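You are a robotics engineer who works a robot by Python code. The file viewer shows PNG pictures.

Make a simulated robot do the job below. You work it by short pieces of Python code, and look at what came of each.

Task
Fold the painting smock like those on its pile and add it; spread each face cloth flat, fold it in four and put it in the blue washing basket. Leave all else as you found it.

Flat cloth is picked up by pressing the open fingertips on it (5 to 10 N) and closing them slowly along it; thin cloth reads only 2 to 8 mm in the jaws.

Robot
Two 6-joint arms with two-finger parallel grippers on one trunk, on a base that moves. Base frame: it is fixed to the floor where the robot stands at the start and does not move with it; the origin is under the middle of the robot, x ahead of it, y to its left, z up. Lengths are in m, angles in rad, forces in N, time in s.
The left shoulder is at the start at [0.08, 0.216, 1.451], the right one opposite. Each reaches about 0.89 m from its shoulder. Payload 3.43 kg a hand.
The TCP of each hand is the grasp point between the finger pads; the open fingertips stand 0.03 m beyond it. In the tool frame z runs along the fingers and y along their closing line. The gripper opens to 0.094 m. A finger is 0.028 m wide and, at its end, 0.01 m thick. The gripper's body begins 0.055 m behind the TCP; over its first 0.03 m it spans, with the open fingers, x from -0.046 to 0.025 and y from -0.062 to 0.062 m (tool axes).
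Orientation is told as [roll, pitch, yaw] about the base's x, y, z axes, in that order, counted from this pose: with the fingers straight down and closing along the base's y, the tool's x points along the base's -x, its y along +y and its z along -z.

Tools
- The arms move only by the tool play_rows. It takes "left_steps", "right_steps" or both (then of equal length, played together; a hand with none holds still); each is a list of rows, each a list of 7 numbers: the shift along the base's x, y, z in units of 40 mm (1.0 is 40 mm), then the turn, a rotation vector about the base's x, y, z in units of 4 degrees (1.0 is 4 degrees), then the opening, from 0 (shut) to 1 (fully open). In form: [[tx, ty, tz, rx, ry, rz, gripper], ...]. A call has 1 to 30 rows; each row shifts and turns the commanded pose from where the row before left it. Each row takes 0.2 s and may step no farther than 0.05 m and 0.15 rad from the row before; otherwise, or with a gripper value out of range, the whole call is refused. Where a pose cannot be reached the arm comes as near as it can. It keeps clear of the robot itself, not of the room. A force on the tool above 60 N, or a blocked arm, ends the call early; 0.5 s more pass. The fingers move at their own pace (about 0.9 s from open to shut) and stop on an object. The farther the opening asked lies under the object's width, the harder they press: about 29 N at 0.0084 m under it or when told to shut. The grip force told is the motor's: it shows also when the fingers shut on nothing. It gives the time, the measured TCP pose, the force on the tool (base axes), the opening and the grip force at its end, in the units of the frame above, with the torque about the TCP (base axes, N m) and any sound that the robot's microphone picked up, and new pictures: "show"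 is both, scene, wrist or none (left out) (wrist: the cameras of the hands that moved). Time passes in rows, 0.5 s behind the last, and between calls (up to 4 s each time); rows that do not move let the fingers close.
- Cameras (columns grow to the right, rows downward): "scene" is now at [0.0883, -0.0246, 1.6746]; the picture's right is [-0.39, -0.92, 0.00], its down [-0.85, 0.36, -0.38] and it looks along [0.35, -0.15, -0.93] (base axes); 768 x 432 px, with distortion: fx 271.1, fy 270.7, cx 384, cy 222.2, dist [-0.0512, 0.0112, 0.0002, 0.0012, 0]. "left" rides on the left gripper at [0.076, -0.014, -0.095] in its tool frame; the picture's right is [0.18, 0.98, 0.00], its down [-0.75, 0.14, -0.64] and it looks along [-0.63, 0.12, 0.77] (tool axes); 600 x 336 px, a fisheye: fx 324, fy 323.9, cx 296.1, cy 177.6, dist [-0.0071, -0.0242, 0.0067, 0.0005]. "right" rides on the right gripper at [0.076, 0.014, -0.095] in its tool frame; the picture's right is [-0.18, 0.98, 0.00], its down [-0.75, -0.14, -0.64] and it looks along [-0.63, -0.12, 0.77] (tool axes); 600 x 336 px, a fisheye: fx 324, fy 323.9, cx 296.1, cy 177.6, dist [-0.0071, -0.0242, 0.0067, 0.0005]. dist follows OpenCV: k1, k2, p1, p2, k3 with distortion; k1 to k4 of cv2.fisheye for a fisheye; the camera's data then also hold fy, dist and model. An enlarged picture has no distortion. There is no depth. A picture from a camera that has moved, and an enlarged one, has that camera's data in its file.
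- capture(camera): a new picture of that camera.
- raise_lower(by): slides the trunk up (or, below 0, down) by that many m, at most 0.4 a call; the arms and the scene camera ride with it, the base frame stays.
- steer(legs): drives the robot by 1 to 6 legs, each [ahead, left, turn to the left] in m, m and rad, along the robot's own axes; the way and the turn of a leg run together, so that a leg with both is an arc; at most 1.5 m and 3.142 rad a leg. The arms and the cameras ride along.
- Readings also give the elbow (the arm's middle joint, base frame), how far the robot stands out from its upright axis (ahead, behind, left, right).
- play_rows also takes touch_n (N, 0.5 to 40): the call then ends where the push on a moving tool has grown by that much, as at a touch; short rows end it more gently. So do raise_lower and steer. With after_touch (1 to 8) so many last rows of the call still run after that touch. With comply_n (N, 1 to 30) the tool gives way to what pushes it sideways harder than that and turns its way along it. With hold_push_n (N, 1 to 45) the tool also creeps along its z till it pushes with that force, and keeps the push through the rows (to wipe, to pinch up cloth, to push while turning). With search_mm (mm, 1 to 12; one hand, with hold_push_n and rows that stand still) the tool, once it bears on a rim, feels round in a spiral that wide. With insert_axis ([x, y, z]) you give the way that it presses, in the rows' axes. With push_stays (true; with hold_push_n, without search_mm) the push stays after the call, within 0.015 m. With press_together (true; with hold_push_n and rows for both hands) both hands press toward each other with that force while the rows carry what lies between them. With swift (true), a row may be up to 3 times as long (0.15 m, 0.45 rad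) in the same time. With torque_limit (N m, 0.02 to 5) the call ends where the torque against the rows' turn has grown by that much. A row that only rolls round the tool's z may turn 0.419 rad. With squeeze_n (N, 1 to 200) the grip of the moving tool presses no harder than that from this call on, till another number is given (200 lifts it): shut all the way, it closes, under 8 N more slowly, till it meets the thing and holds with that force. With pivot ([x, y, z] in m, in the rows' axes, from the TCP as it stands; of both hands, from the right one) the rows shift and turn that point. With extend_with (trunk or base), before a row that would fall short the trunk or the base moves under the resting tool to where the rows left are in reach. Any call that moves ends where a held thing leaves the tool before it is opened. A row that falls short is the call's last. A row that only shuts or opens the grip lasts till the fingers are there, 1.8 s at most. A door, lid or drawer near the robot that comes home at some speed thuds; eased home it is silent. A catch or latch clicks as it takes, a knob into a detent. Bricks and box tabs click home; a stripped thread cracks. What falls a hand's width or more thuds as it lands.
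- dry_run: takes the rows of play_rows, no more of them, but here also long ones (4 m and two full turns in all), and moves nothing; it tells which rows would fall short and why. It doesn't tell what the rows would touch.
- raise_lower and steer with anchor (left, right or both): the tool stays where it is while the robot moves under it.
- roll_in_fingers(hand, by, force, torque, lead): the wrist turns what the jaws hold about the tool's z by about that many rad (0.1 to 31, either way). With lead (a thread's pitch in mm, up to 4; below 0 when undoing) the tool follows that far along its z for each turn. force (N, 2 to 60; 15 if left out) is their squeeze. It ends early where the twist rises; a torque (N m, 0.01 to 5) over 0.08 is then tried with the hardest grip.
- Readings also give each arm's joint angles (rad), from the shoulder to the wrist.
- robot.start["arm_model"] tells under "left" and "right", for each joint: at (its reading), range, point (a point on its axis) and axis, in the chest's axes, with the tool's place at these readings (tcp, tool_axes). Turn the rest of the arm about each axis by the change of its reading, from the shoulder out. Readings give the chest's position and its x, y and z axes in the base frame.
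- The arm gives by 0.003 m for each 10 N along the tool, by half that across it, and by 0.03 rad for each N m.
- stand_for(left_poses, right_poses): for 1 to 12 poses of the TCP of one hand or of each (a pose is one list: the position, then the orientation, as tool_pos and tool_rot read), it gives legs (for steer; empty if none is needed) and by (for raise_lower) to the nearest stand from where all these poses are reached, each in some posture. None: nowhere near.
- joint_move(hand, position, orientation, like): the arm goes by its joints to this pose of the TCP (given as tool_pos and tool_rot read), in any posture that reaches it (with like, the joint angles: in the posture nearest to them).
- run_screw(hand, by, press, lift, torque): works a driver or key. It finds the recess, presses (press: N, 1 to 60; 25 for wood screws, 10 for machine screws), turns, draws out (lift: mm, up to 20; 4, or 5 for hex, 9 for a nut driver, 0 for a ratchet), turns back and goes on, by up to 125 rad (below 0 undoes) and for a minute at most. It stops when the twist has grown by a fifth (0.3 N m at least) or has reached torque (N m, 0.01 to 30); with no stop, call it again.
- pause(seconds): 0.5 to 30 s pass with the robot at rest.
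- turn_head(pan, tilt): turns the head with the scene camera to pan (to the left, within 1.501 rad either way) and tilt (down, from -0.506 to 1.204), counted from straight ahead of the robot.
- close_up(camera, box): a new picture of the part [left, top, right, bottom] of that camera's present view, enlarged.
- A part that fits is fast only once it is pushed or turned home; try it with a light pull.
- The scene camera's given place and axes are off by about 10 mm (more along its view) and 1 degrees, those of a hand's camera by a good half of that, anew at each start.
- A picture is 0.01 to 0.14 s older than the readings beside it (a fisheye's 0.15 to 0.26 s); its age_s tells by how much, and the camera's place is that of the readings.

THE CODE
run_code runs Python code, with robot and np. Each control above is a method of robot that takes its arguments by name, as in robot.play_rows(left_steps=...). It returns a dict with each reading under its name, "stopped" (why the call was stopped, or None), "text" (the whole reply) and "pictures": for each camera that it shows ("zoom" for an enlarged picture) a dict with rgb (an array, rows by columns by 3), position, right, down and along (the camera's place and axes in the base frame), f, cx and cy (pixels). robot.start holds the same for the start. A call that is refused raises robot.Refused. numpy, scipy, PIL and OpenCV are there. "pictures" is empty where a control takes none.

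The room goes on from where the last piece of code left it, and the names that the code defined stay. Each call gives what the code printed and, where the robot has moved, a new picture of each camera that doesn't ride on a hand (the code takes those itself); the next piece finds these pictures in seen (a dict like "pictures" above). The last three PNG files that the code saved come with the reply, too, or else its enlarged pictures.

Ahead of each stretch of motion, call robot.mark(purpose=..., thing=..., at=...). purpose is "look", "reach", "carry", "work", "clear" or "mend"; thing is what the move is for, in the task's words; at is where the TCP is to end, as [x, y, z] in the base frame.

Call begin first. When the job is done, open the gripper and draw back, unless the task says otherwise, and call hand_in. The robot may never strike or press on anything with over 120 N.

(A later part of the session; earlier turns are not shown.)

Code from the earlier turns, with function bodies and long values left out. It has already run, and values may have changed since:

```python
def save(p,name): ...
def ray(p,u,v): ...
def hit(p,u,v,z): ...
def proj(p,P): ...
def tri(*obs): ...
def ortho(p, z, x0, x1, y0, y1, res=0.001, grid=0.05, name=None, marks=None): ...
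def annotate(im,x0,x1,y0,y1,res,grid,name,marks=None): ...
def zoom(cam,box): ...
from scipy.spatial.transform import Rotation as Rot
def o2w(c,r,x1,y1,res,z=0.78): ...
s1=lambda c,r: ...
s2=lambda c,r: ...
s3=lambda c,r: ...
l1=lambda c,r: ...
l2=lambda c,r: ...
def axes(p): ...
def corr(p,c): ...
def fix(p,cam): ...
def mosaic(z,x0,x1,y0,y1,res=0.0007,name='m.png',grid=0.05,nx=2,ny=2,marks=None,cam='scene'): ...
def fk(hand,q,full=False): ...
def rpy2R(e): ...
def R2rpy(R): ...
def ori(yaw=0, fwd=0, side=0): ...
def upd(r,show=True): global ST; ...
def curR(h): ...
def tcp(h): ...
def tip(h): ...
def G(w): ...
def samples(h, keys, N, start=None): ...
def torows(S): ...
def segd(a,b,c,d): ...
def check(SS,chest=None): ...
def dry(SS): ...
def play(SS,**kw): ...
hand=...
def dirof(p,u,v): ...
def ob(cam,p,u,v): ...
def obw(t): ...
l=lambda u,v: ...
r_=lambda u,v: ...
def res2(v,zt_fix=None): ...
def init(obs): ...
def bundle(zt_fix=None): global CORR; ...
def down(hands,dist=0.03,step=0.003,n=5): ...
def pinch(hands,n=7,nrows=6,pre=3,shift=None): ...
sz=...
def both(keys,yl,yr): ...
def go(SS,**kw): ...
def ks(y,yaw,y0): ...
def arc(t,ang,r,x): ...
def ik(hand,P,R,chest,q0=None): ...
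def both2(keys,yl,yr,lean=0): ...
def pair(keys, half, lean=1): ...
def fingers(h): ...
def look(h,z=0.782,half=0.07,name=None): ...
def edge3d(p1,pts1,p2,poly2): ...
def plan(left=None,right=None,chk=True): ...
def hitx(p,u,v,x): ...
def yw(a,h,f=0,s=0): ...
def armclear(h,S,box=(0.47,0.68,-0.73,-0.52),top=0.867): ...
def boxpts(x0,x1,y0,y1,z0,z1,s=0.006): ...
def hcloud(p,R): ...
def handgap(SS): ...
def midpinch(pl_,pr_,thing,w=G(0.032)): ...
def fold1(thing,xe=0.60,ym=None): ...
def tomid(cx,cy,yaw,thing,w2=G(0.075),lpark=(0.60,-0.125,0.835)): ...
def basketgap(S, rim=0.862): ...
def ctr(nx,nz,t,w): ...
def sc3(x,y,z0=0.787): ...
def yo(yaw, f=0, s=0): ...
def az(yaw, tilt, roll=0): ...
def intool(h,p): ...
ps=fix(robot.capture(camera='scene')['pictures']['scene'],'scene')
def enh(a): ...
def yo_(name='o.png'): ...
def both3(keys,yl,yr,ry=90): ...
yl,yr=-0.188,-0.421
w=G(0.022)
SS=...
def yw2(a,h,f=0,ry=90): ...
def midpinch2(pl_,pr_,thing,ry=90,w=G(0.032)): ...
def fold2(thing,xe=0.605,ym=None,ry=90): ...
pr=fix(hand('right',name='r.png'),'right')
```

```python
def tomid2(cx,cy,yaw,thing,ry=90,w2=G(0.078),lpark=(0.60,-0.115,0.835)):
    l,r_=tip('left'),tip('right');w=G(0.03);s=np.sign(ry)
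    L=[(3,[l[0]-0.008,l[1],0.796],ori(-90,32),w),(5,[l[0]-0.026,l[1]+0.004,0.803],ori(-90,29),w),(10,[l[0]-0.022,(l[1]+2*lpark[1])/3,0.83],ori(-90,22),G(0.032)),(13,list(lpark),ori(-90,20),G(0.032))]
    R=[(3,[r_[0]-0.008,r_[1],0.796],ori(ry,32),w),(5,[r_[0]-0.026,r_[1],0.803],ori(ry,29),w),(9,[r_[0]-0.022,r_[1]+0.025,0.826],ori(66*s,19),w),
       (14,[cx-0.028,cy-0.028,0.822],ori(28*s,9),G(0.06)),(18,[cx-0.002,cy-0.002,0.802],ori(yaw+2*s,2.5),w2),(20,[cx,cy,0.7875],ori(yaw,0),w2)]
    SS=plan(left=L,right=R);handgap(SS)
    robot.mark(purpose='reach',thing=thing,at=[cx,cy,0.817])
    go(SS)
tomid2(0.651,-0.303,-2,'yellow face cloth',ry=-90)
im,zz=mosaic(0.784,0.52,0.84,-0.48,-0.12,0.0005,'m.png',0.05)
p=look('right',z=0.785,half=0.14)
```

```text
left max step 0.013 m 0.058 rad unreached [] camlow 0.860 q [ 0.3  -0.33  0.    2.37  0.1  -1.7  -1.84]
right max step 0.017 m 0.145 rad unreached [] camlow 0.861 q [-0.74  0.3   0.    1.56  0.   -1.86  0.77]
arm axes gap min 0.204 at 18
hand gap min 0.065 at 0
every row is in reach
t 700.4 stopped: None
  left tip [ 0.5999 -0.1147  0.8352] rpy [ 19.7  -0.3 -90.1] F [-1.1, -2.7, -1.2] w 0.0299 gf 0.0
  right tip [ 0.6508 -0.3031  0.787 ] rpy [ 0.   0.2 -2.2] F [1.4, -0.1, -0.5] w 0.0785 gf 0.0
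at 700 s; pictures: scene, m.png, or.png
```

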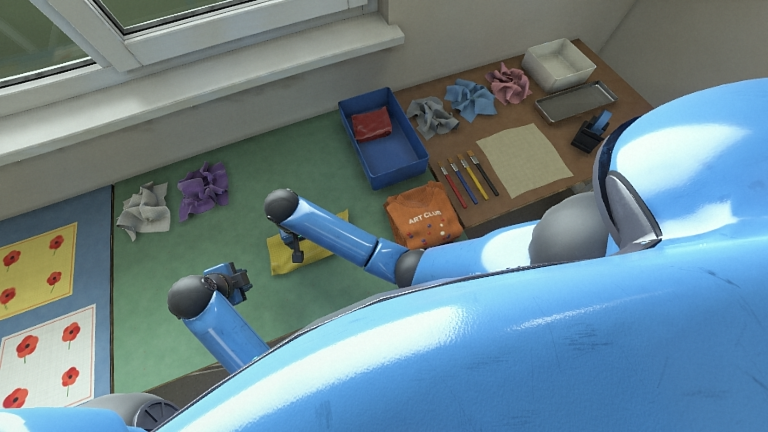

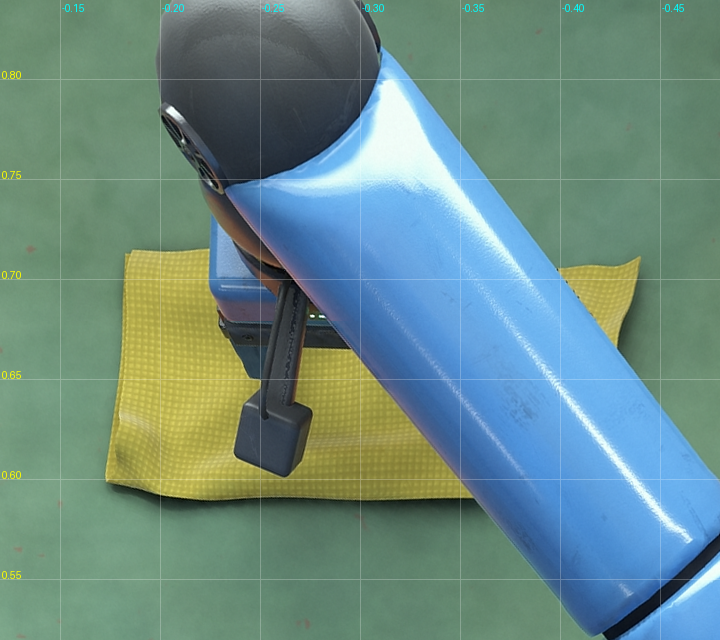

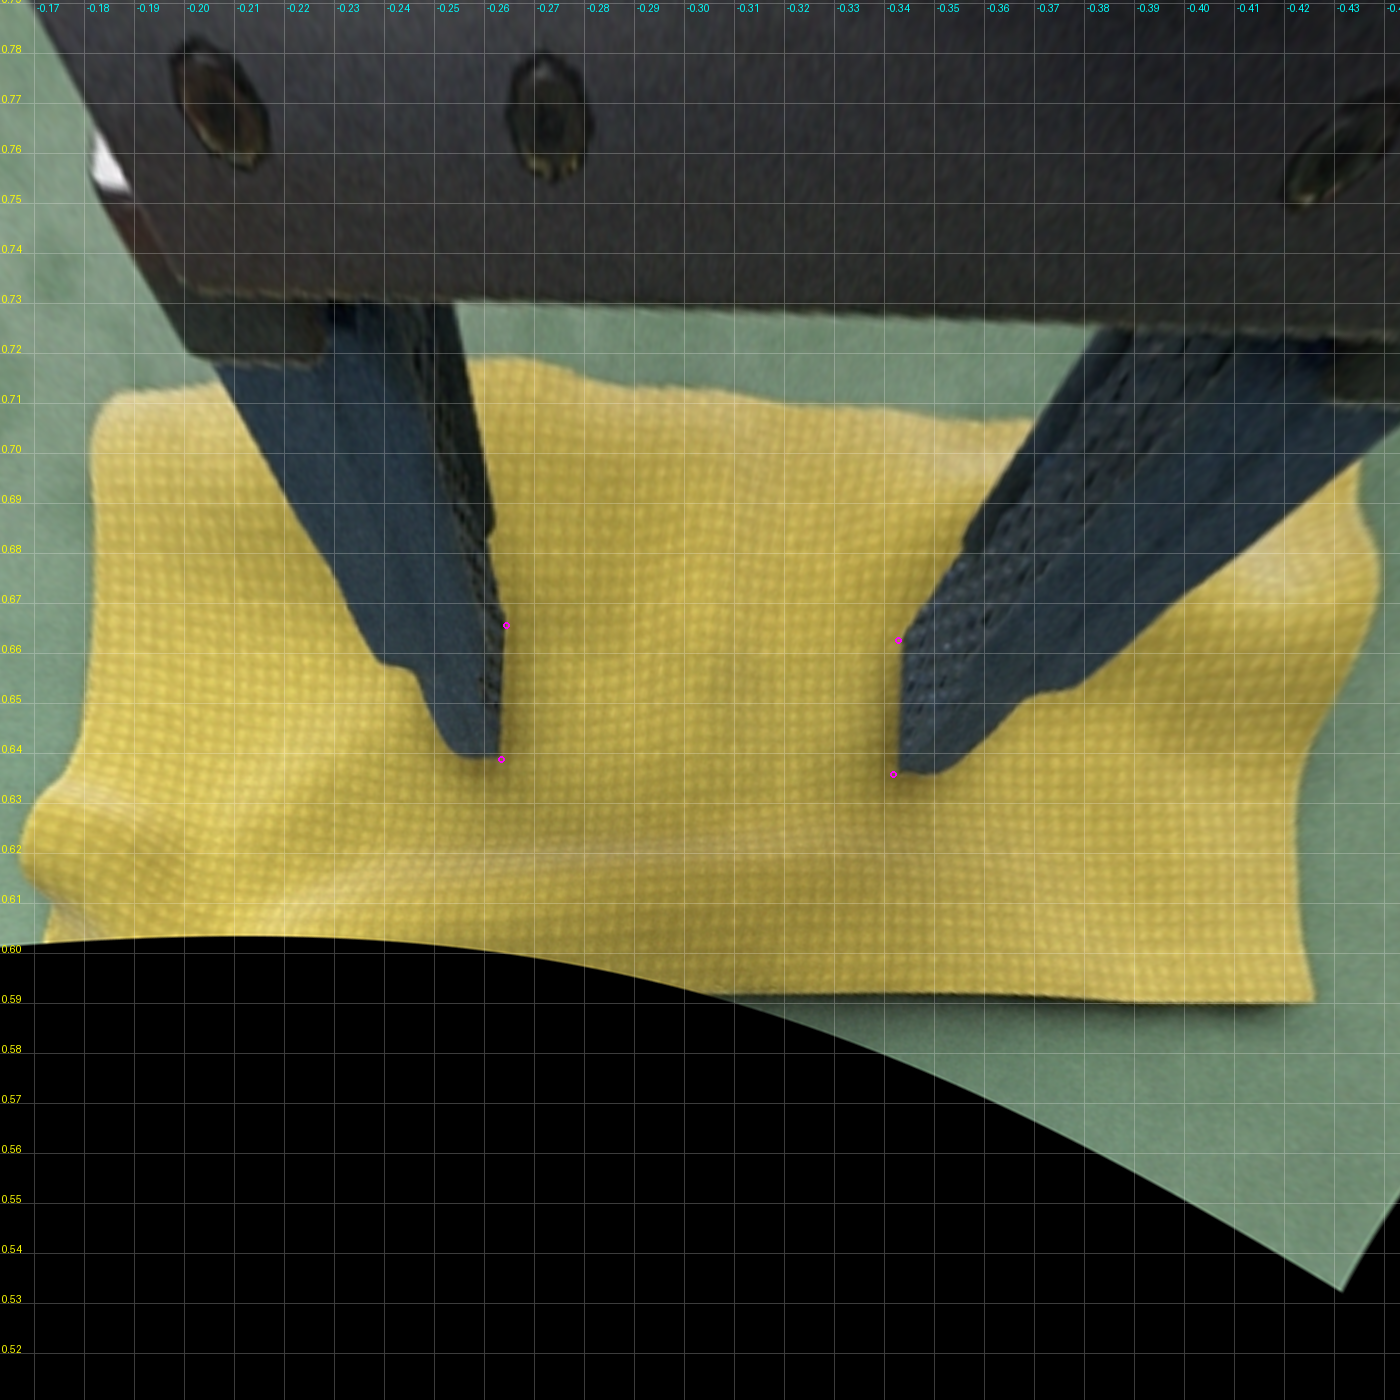

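```python
robot.mark(purpose='work',thing='yellow face cloth',at=[0.651,-0.303,0.812])
pinch(['right'],n=9,nrows=9,pre=2)
im,zz=mosaic(0.784,0.52,0.84,-0.48,-0.12,0.0005,'m.png',0.05)
pr=fix(hand('right',name='r.png'),'right')
```

```text
t 704.6 stopped: None
  left tip [ 0.5996 -0.1148  0.8354] rpy [ 19.8  -0.2 -90.1] F [-2.4, -2.7, -0.9] w 0.0299 gf 0.1
  right tip [ 0.6519 -0.3027  0.7832] rpy [ 0.1 -0.3 -2.2] F [4.1, -1.5, 9.1] w 0.0065 gf 24.6
at 705 s; pictures: scene, m.png, r.png
```

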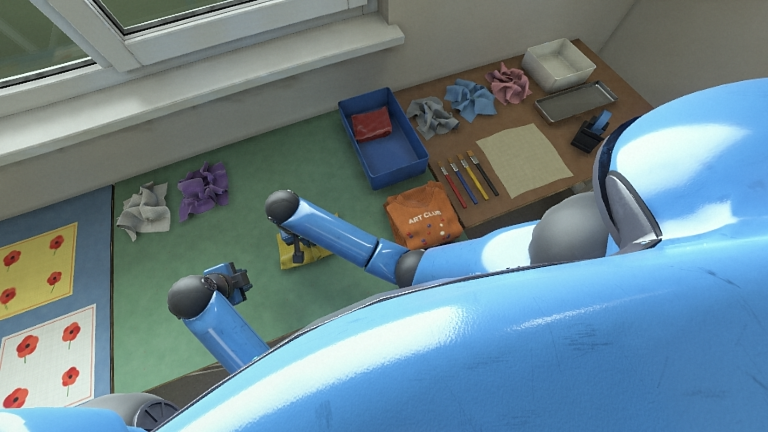

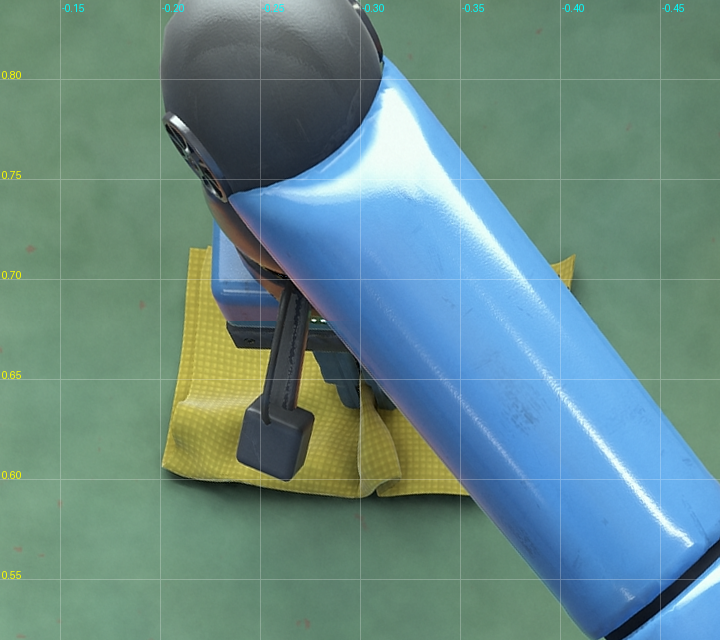

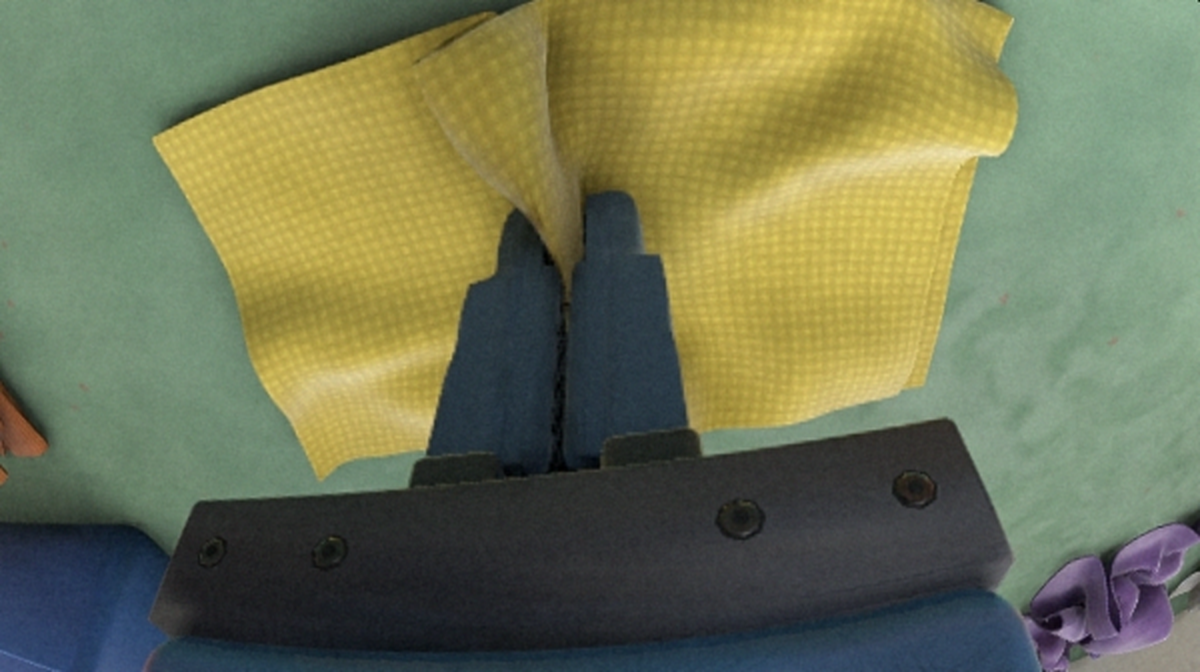

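```python
xc=0.832
K=[(3,[0.654,-0.304,0.812],ori(-1,5),0),(6,[0.667,-0.31,0.855],ori(0,12),0),(10,[0.705,-0.33,0.91],ori(0,20),0),(15,[0.785,-0.39,0.945],ori(0,22),0),(19,[xc,-0.445,0.94],ori(0,19,1),0),
   (22,[xc,-0.478,0.922],ori(0,16,5),0),(26,[xc,-0.538,0.911],ori(0,13,11),0),(29,[xc,-0.587,0.888],ori(0,9,13),0),(32,[xc,-0.626,0.848],ori(0,4,13),0)]
SS=plan(right=K);basketgap(SS['right']);armclear('right',SS['right'])
robot.mark(purpose='carry',thing='yellow face cloth',at=[0.832,-0.668,0.829])
go(SS)
pr=fix(hand('right',name='r.png'),'right')
uv=proj(ps,[[xc,-0.60,0.82]])[0]
qs=sz([uv[0]-42,uv[1]-28,uv[0]+42,uv[1]+28],'s.png')
```

```text
left max step 0.000 m 0.000 rad unreached [] camlow 0.928 q [ 0.31 -0.33  0.    2.37  0.11 -1.71 -1.85]
right max step 0.023 m 0.044 rad unreached [] camlow 0.883 q [ 0.13  0.47  0.    1.47  0.25 -1.89 -0.05]
arm axes gap min 0.203 at 3
hand to basket/sill min 0.031 at 30
forearm axis to pile 0.111 (0, array([ 0.417, -0.516,  0.966]), array([ 0.651, -0.303,  1.018]))
every row is in reach
t 711.2 stopped: None
  left tip [ 0.5998 -0.1148  0.8353] rpy [ 19.7  -0.3 -90.1] F [-2.4, -2.8, -1.2] w 0.0299 gf 0.0
  right tip [ 0.8313 -0.6045  0.8694] rpy [12.9 -6.6 -0.6] F [0.3, 0.0, 1.3] w 0.0065 gf 24.6
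t 712.4 stopped: None
  left tip [ 0.5998 -0.1147  0.8353] rpy [ 19.7  -0.3 -90.1] F [-0.8, -1.0, 0.2] w 0.0299 gf 0.0
  right tip [ 0.8309 -0.6267  0.8445] rpy [12.9 -3.7 -0.3] F [1.2, -0.1, 2.0] w 0.0065 gf 24.5
at 712 s; pictures: scene, r.png, s.png
```

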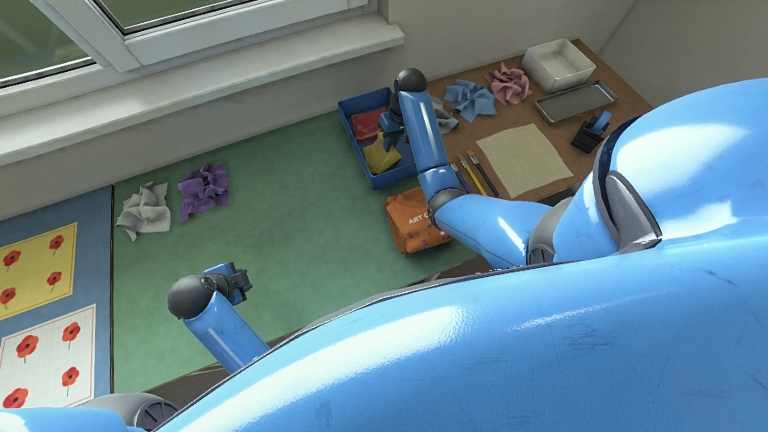

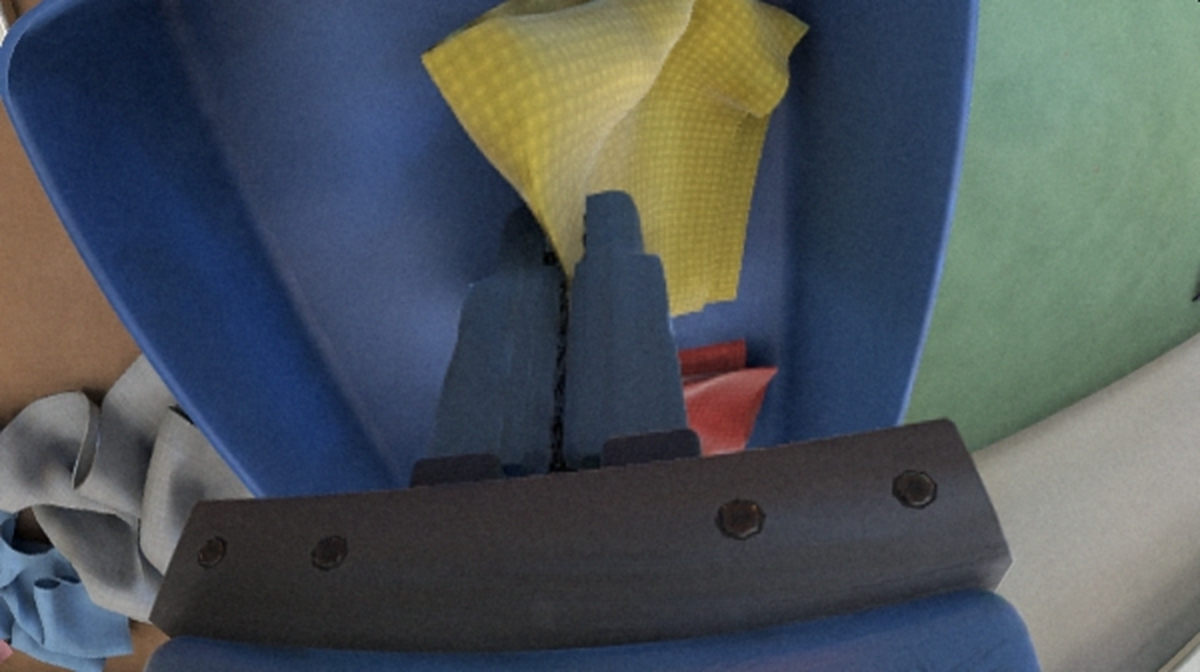

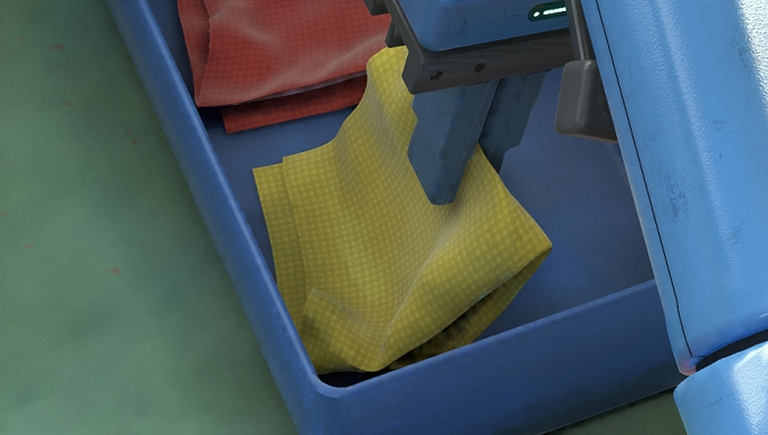

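```python
K3=[(3,[xc,-0.654,0.816],ori(0,1,11),0),(5,[xc,-0.666,0.801],ori(0,0,8),0)]
SS=plan(right=K3);basketgap(SS['right'])
go(SS)
pr=fix(hand('right',name='r.png'),'right')
qs=sz([uv[0]-42,uv[1]-28,uv[0]+42,uv[1]+28],'s.png')
```

```text
left max step 0.000 m 0.000 rad unreached [] camlow 0.928 q [ 0.31 -0.33  0.    2.37  0.11 -1.71 -1.85]
right max step 0.016 m 0.032 rad unreached [] camlow 0.900 q [ 0.17  0.51  0.    1.28  0.14 -1.81 -0.14]
arm axes gap min 0.496 at 0
hand to basket/sill min 0.015 at 5
every row is in reach
t 713.9 stopped: None
  left tip [ 0.5998 -0.1148  0.8353] rpy [ 19.7  -0.3 -90.1] F [-0.9, -1.0, 0.3] w 0.0299 gf 0.1
  right tip [ 0.8323 -0.6658  0.8007] rpy [8.2 0.  0. ] F [1.3, -0.2, 2.8] w 0.0065 gf 24.5
at 714 s; pictures: scene, r.png, s.png
```

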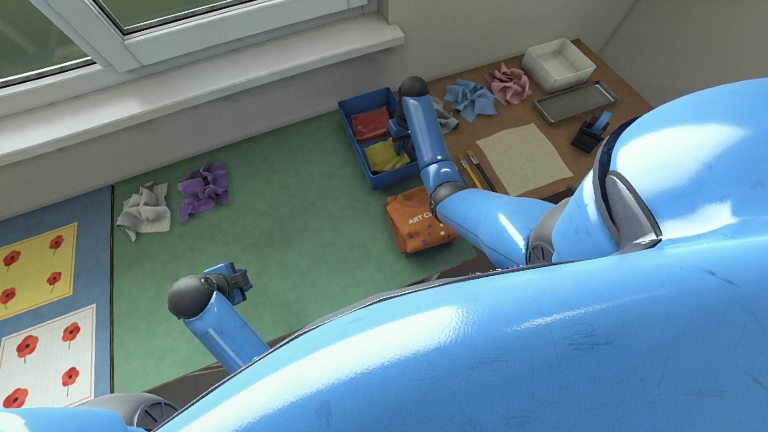

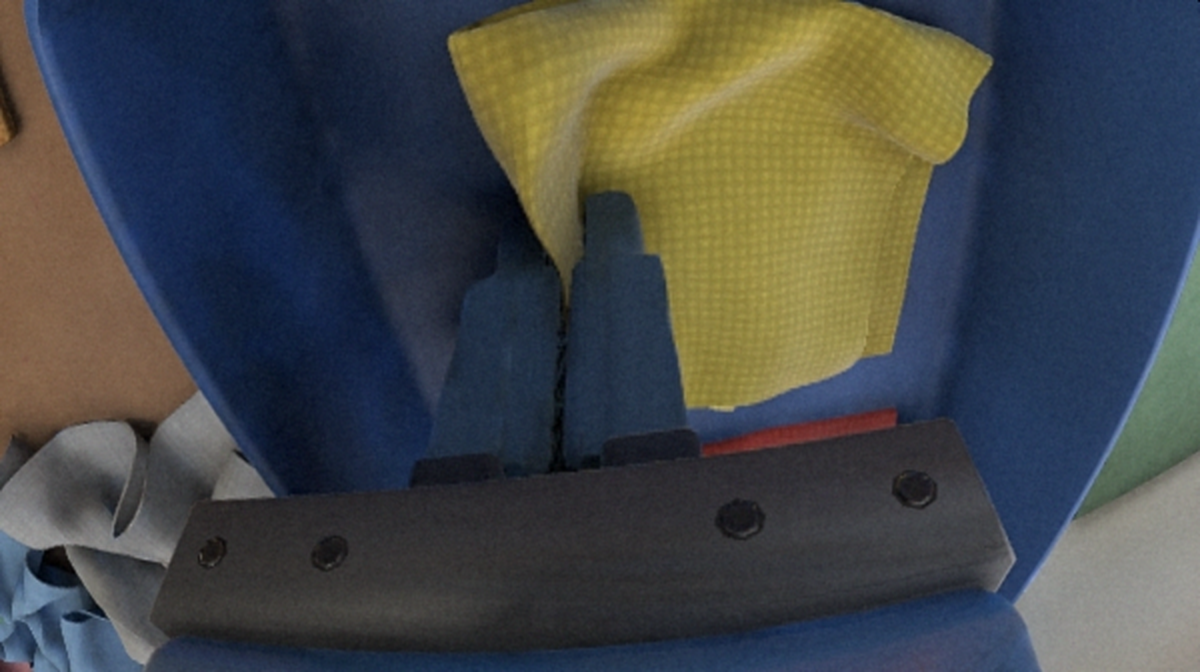

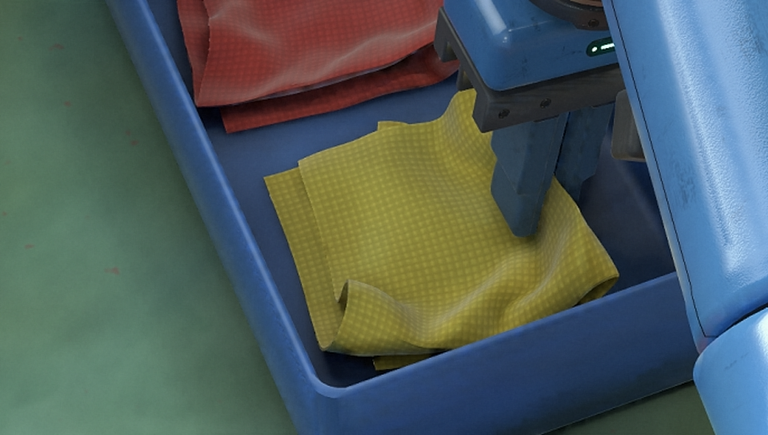

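```python
qr=sz([335,120,465,230],'r.png','right')
c=proj(ps,[[0.89,-0.61,0.79]])[0];qs2=sz([c[0]-15,c[1]-9,c[0]+15,c[1]+9],'s.png')
ortho(pr,0.787,0.74,0.94,-0.73,-0.53,0.0003,0.02,'o.png')
for n,p_ in dict(L2=(264,177),L1=(299,162),tab=(380,122),nl=(322,349),nlow=(373,360)).items(): print(n,hit(qs,*p_,0.787).round(4))
```

```text
L2 [ 0.901  -0.5694  0.787 ]
L1 [ 0.9023 -0.5866  0.787 ]
tab [ 0.9081 -0.6279  0.787 ]
nl [ 0.8069 -0.5595  0.787 ]
nlow [ 0.793  -0.5772  0.787 ]
at 714 s; pictures: r.png, s.png, o.png
```

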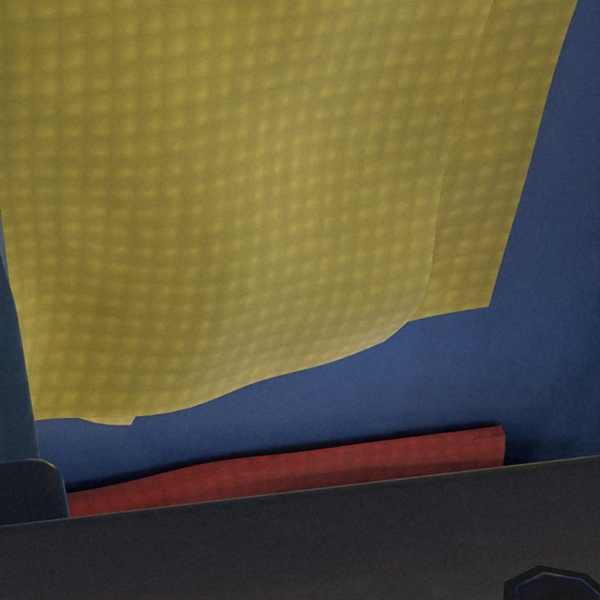

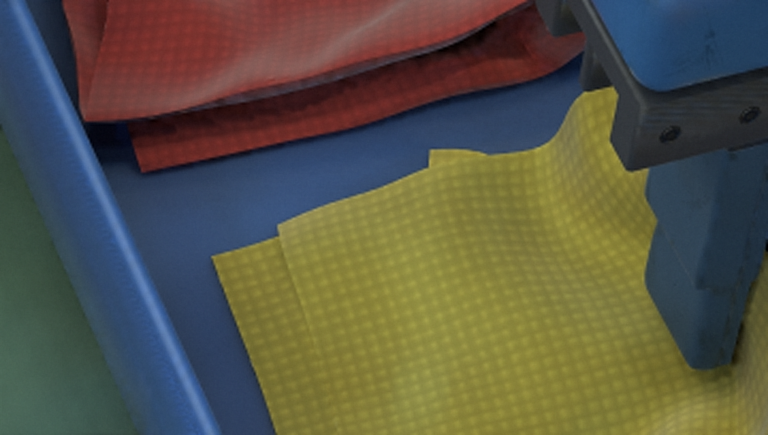

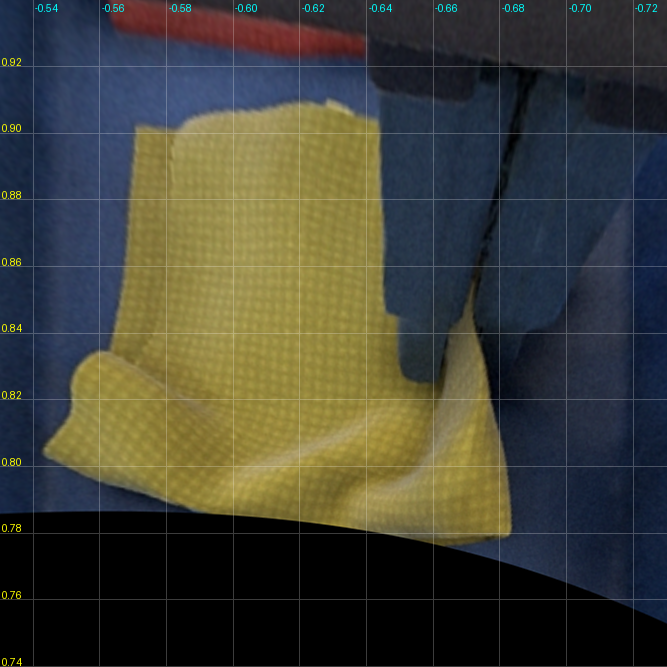

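```python
K=[(3,[xc,-0.655,0.845],ori(0,4,7),0),(7,[xc,-0.63,0.925],ori(0,17,4),0),(10,[xc,-0.585,0.972],ori(0,24,2),0),(14,[xc,-0.505,0.972],ori(0,24,1),0),(17,[xc,-0.46,0.945],ori(0,20,1),0)]
SS=plan(right=K);basketgap(SS['right'])
robot.mark(purpose='mend',thing='yellow face cloth',at=[0.822,-0.46,0.973])
go(SS)
pr=fix(hand('right',name='r.png'),'right')
c=proj(ps,[[xc,-0.46,0.88]])[0];qs2=sz([c[0]-36,c[1]-24,c[0]+36,c[1]+24],'s.png')
pl=fix(hand('left',name='l.png'),'left')
```

```text
left max step 0.000 m 0.000 rad unreached [] camlow 0.928 q [ 0.31 -0.33  0.    2.37  0.11 -1.71 -1.85]
right max step 0.024 m 0.066 rad unreached [] camlow 0.899 q [-0.32  0.46  0.    1.8  -0.1  -1.92  0.27]
arm axes gap min 0.407 at 17
hand to basket/sill min 0.015 at 0
every row is in reach
t 717.7 stopped: None
  left tip [ 0.5999 -0.1147  0.8353] rpy [ 19.7  -0.3 -90.1] F [-0.7, -0.9, 0.2] w 0.0299 gf 0.1
  right tip [ 0.8322 -0.4598  0.9448] rpy [  0.8 -19.9  -0.1] F [2.6, 0.1, 0.6] w 0.0065 gf 23.8
at 719 s; pictures: scene, r.png, s.png, l.png
```

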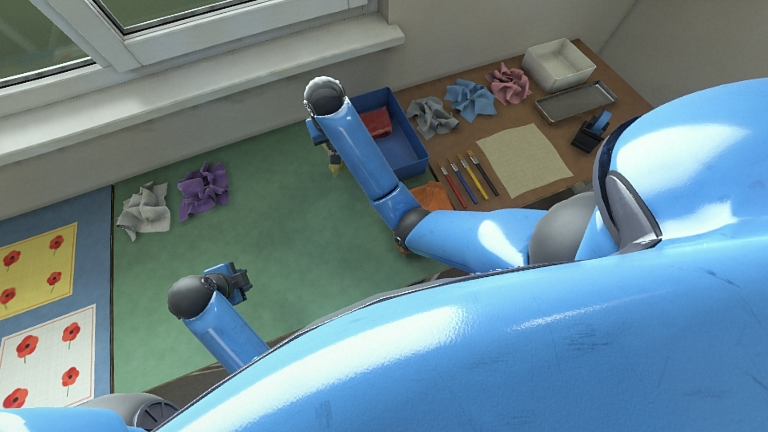

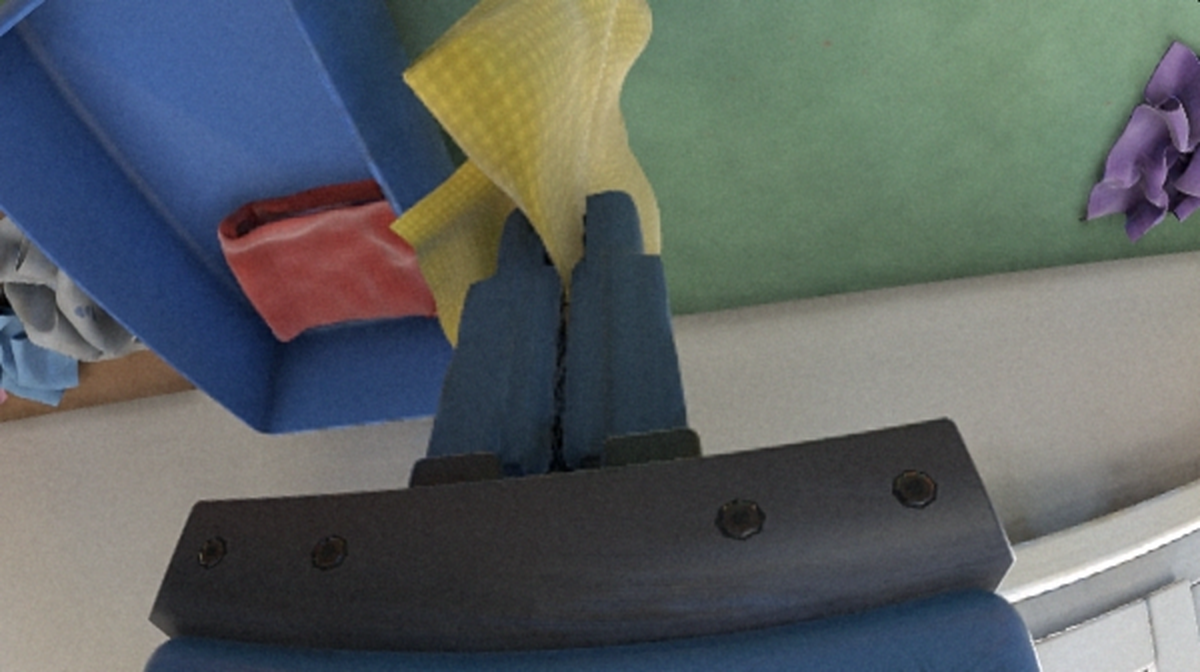

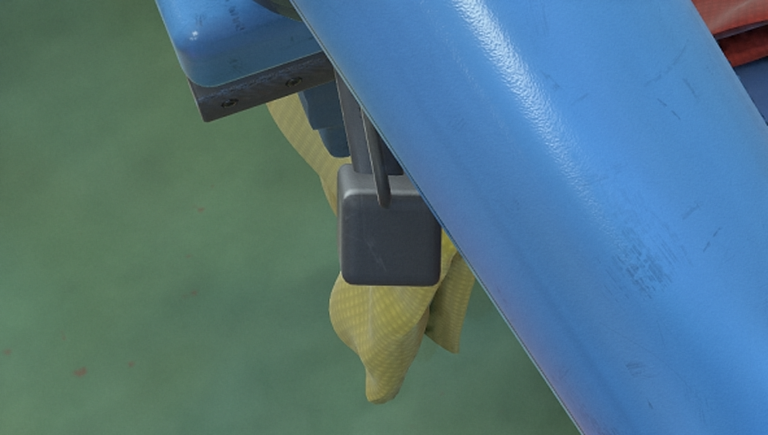

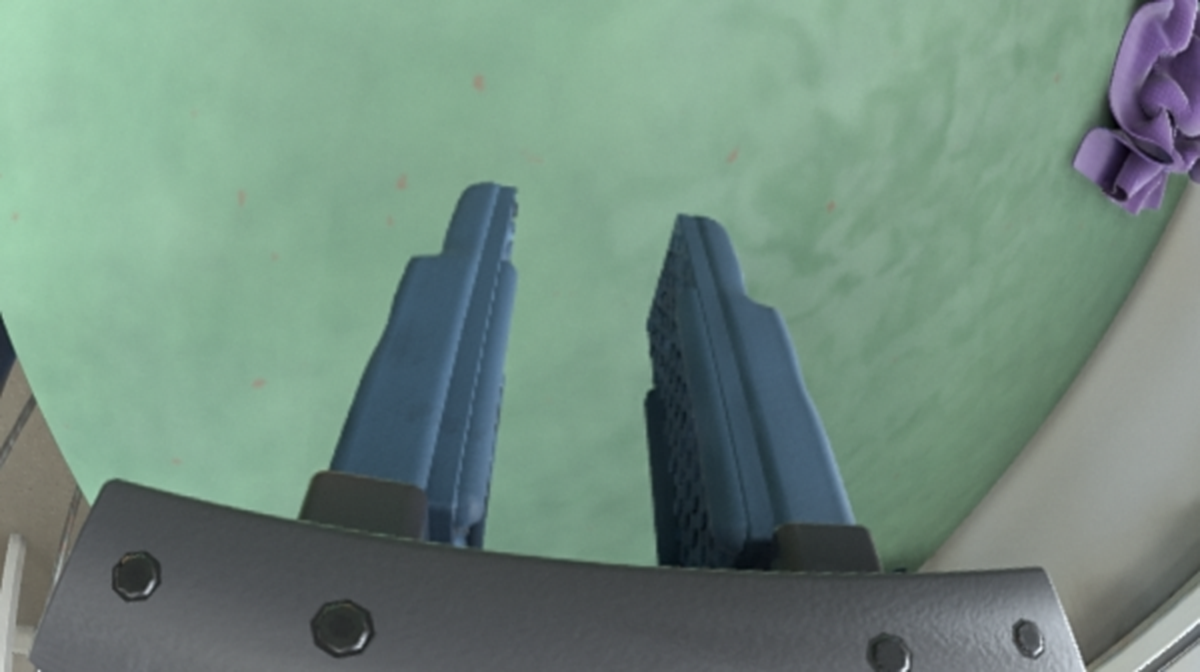

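```python
K=[(3,[xc,-0.472,0.908],ori(0,15,4),0),(6,[xc,-0.505,0.889],ori(0,12,8),0),(9,[xc,-0.546,0.885],ori(0,10,11),0),(12,[xc,-0.578,0.870],ori(0,7,12),0),(15,[xc,-0.596,0.841],ori(0,4,12),0),(18,[xc,-0.614,0.817],ori(0,1,12),0)]
SS=plan(right=K);basketgap(SS['right'])
robot.mark(purpose='carry',thing='yellow face cloth',at=[0.832,-0.668,0.829])
go(SS)
pr=fix(hand('right',name='r.png'),'right')
qs=sz([uv[0]-42,uv[1]-28,uv[0]+42,uv[1]+28],'s.png')
```

```text
left max step 0.000 m 0.000 rad unreached [] camlow 0.928 q [ 0.31 -0.33  0.    2.37  0.11 -1.71 -1.85]
right max step 0.016 m 0.043 rad unreached [] camlow 0.913 q [ 0.1   0.48  0.    1.36  0.22 -1.84 -0.04]
arm axes gap min 0.406 at 0
hand to basket/sill min 0.008 at 13
every row is in reach
t 723.5 stopped: None
  left tip [ 0.5998 -0.1149  0.8353] rpy [ 19.7  -0.3 -90.1] F [-0.8, -1.1, 0.3] w 0.0299 gf 0.0
  right tip [ 0.8319 -0.6136  0.8174] rpy [12.  -0.9 -0.1] F [2.3, 0.6, 0.8] w 0.0065 gf 24.4
at 723 s; pictures: scene, r.png, s.png
```

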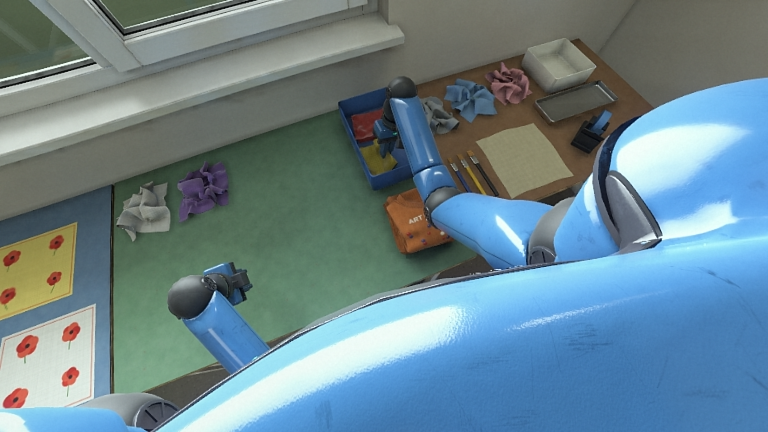

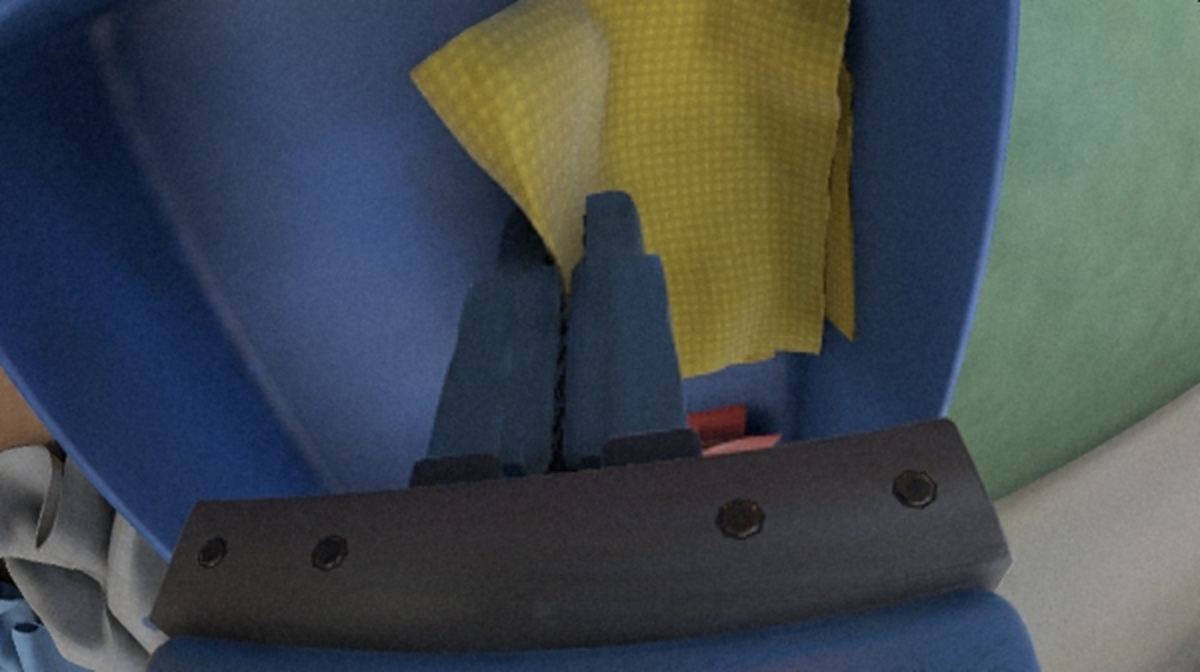

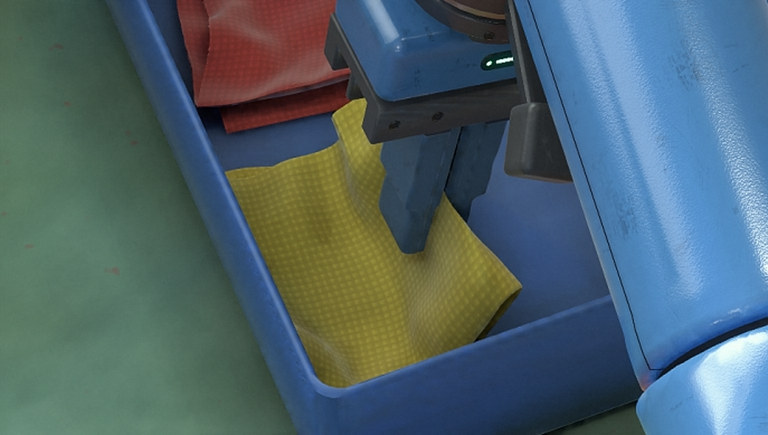

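```python
K3=[(3,[xc+0.001,-0.643,0.805],ori(0,0,10),0),(6,[xc+0.002,-0.667,0.801],ori(0,0,8),0)]
SS=plan(right=K3);basketgap(SS['right'])
go(SS)
pr=fix(hand('right',name='r.png'),'right')
qs=sz([uv[0]-42,uv[1]-28,uv[0]+42,uv[1]+28],'s.png')
```

```text
left max step 0.000 m 0.000 rad unreached [] camlow 0.928 q [ 0.31 -0.33  0.    2.37  0.11 -1.71 -1.85]
right max step 0.013 m 0.016 rad unreached [] camlow 0.900 q [ 0.17  0.51  0.    1.27  0.14 -1.8  -0.14]
arm axes gap min 0.491 at 0
hand to basket/sill min 0.014 at 6
every row is in reach
t 725.0 stopped: None
  left tip [ 0.5999 -0.1148  0.8353] rpy [ 19.7  -0.2 -90.1] F [-0.7, -1.0, 0.3] w 0.0299 gf 0.0
  right tip [ 0.8339 -0.6669  0.8006] rpy [8.  0.1 0.1] F [1.7, 0.4, 2.1] w 0.0065 gf 24.2
at 725 s; pictures: scene, r.png, s.png
```

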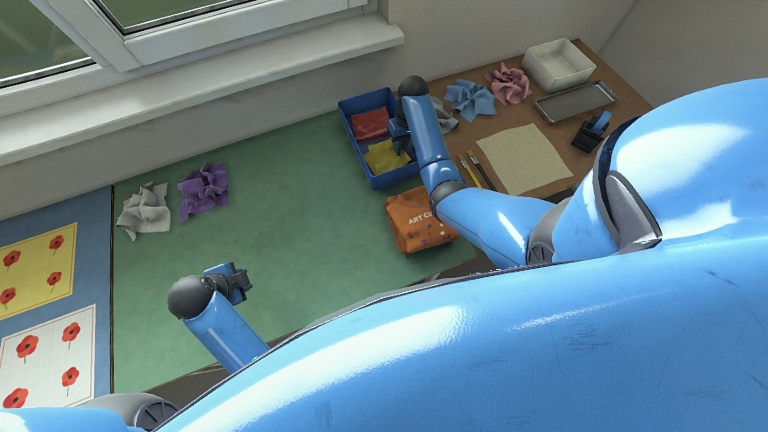

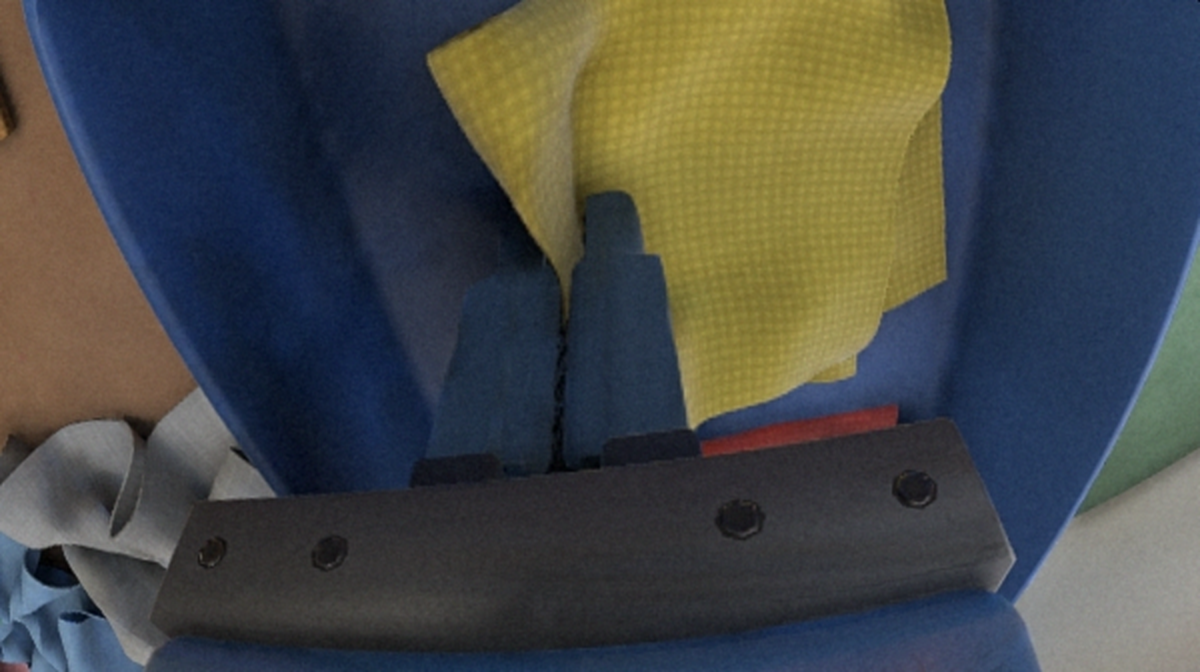

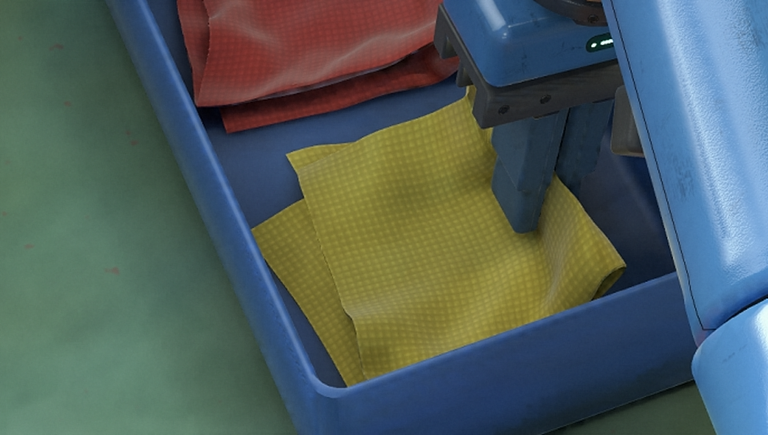

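```python
qr=sz([385,70,500,210],'r.png','right')
c=proj(ps,[[0.875,-0.585,0.79]])[0];qs2=sz([c[0]-17,c[1]-11,c[0]+17,c[1]+11],'s.png')
ortho(pr,0.787,0.74,0.94,-0.73,-0.53,0.0003,0.02,'o.png')
print('tab',tri((pr,428,189),(qs,287,153)),'low',tri((pr,473,140),(qs,251,230)),'L1',tri((pr,428,178),(qs,299,166)))
```

```text
tab (array([ 0.911 , -0.5842,  0.7859]), [0.0009, 0.0009]) low (array([ 0.8773, -0.5541,  0.7872]), [0.0006, 0.0006]) L1 (array([ 0.9005, -0.5859,  0.7872]), [0.0002, 0.0002])
at 725 s; pictures: r.png, s.png, o.png
```

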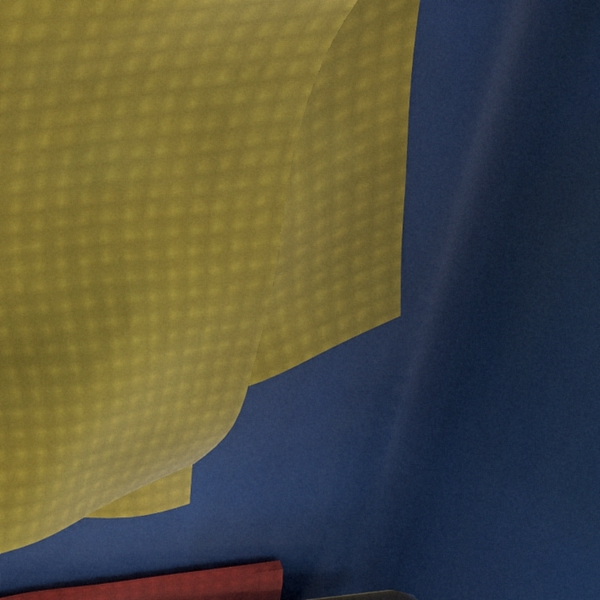

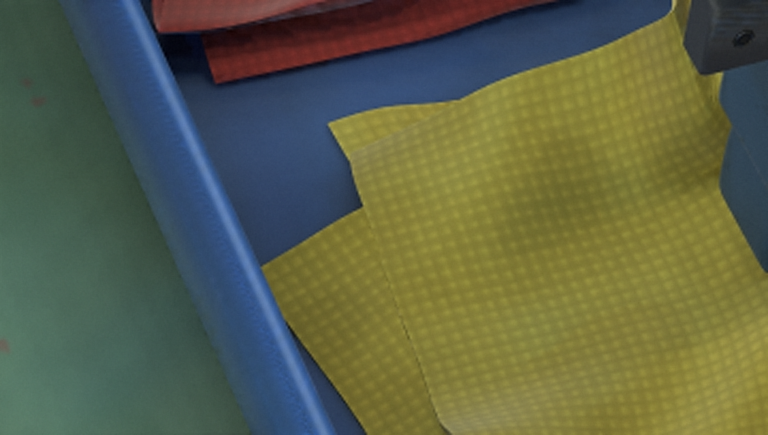

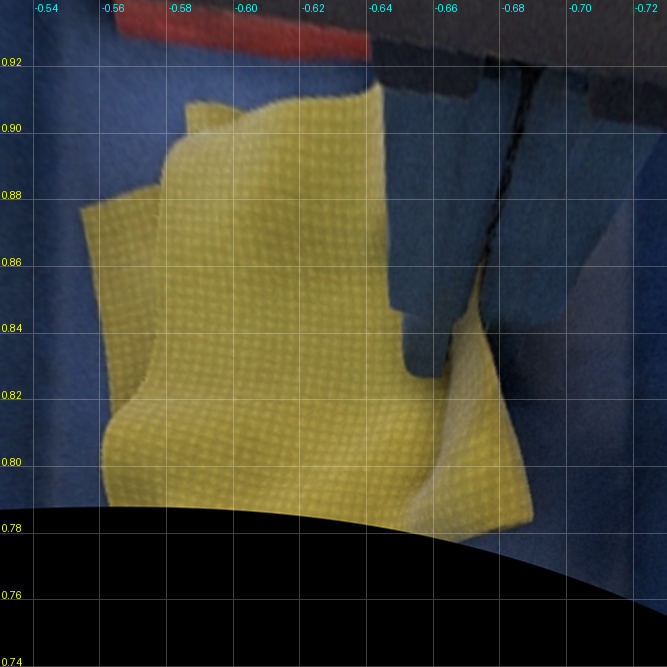

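```python
x1=xc+0.016
K=[(3,[xc+0.002,-0.65,0.848],ori(0,6,7),0),(7,[xc+0.006,-0.615,0.93],ori(0,19,4),0),(10,[xc+0.01,-0.57,0.972],ori(0,24,2),0),(13,[x1,-0.50,0.968],ori(0,24,1),0),(16,[x1,-0.458,0.935],ori(0,20,1),0),(18,[x1,-0.458,0.915],ori(0,18,2),0)]
SS=plan(right=K);basketgap(SS['right'])
robot.mark(purpose='mend',thing='yellow face cloth',at=[0.839,-0.458,0.943])
go(SS)
pr=fix(hand('right',name='r.png'),'right')
K=[(3,[x1,-0.49,0.894],ori(0,16,7),0),(6,[x1-0.002,-0.535,0.886],ori(0,15,10),0),(9,[x1-0.006,-0.58,0.881],ori(0,14,12),0),(11,[x1-0.009,-0.606,0.866],ori(0,13,12),0)]
SS=plan(right=K);basketgap(SS['right'])
robot.mark(purpose='carry',thing='yellow face cloth',at=[0.828,-0.668,0.829])
go(SS)
pr=fix(hand('right',name='r2.png'),'right')
qs=sz([uv[0]-42,uv[1]-28,uv[0]+42,uv[1]+28],'s.png')
```

```text
left max step 0.000 m 0.000 rad unreached [] camlow 0.928 q [ 0.31 -0.33  0.    2.37  0.11 -1.71 -1.85]
right max step 0.026 m 0.065 rad unreached [] camlow 0.900 q [-0.3   0.47  0.    1.68 -0.06 -1.84  0.28]
arm axes gap min 0.408 at 16
hand to basket/sill min 0.014 at 0
every row is in reach
t 729.0 stopped: None
  left tip [ 0.5999 -0.1148  0.8353] rpy [ 19.7  -0.3 -90.1] F [-0.7, -1.1, 0.3] w 0.0299 gf 0.1
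  right tip [ 0.8482 -0.4588  0.915 ] rpy [  2.  -18.1  -0.6] F [0.2, -0.1, 3.8] w 0.0065 gf 24.1
left max step 0.000 m 0.000 rad unreached [] camlow 0.928 q [ 0.31 -0.33  0.    2.37  0.11 -1.71 -1.85]
right max step 0.018 m 0.041 rad unreached [] camlow 0.943 q [ 0.09  0.4   0.    1.63  0.23 -1.81 -0.01]
arm axes gap min 0.412 at 0
hand to basket/sill min 0.018 at 5
every row is in reach
t 733.4 stopped: None
  left tip [ 0.5999 -0.1149  0.8353] rpy [ 19.7  -0.3 -90.1] F [-0.7, -0.9, 0.3] w 0.0299 gf 0.0
  right tip [ 0.8392 -0.6048  0.8668] rpy [ 12.6 -13.2  -1.3] F [2.4, 0.9, 1.3] w 0.0065 gf 24.1
at 733 s; pictures: scene, r.png, r2.png, s.png
```

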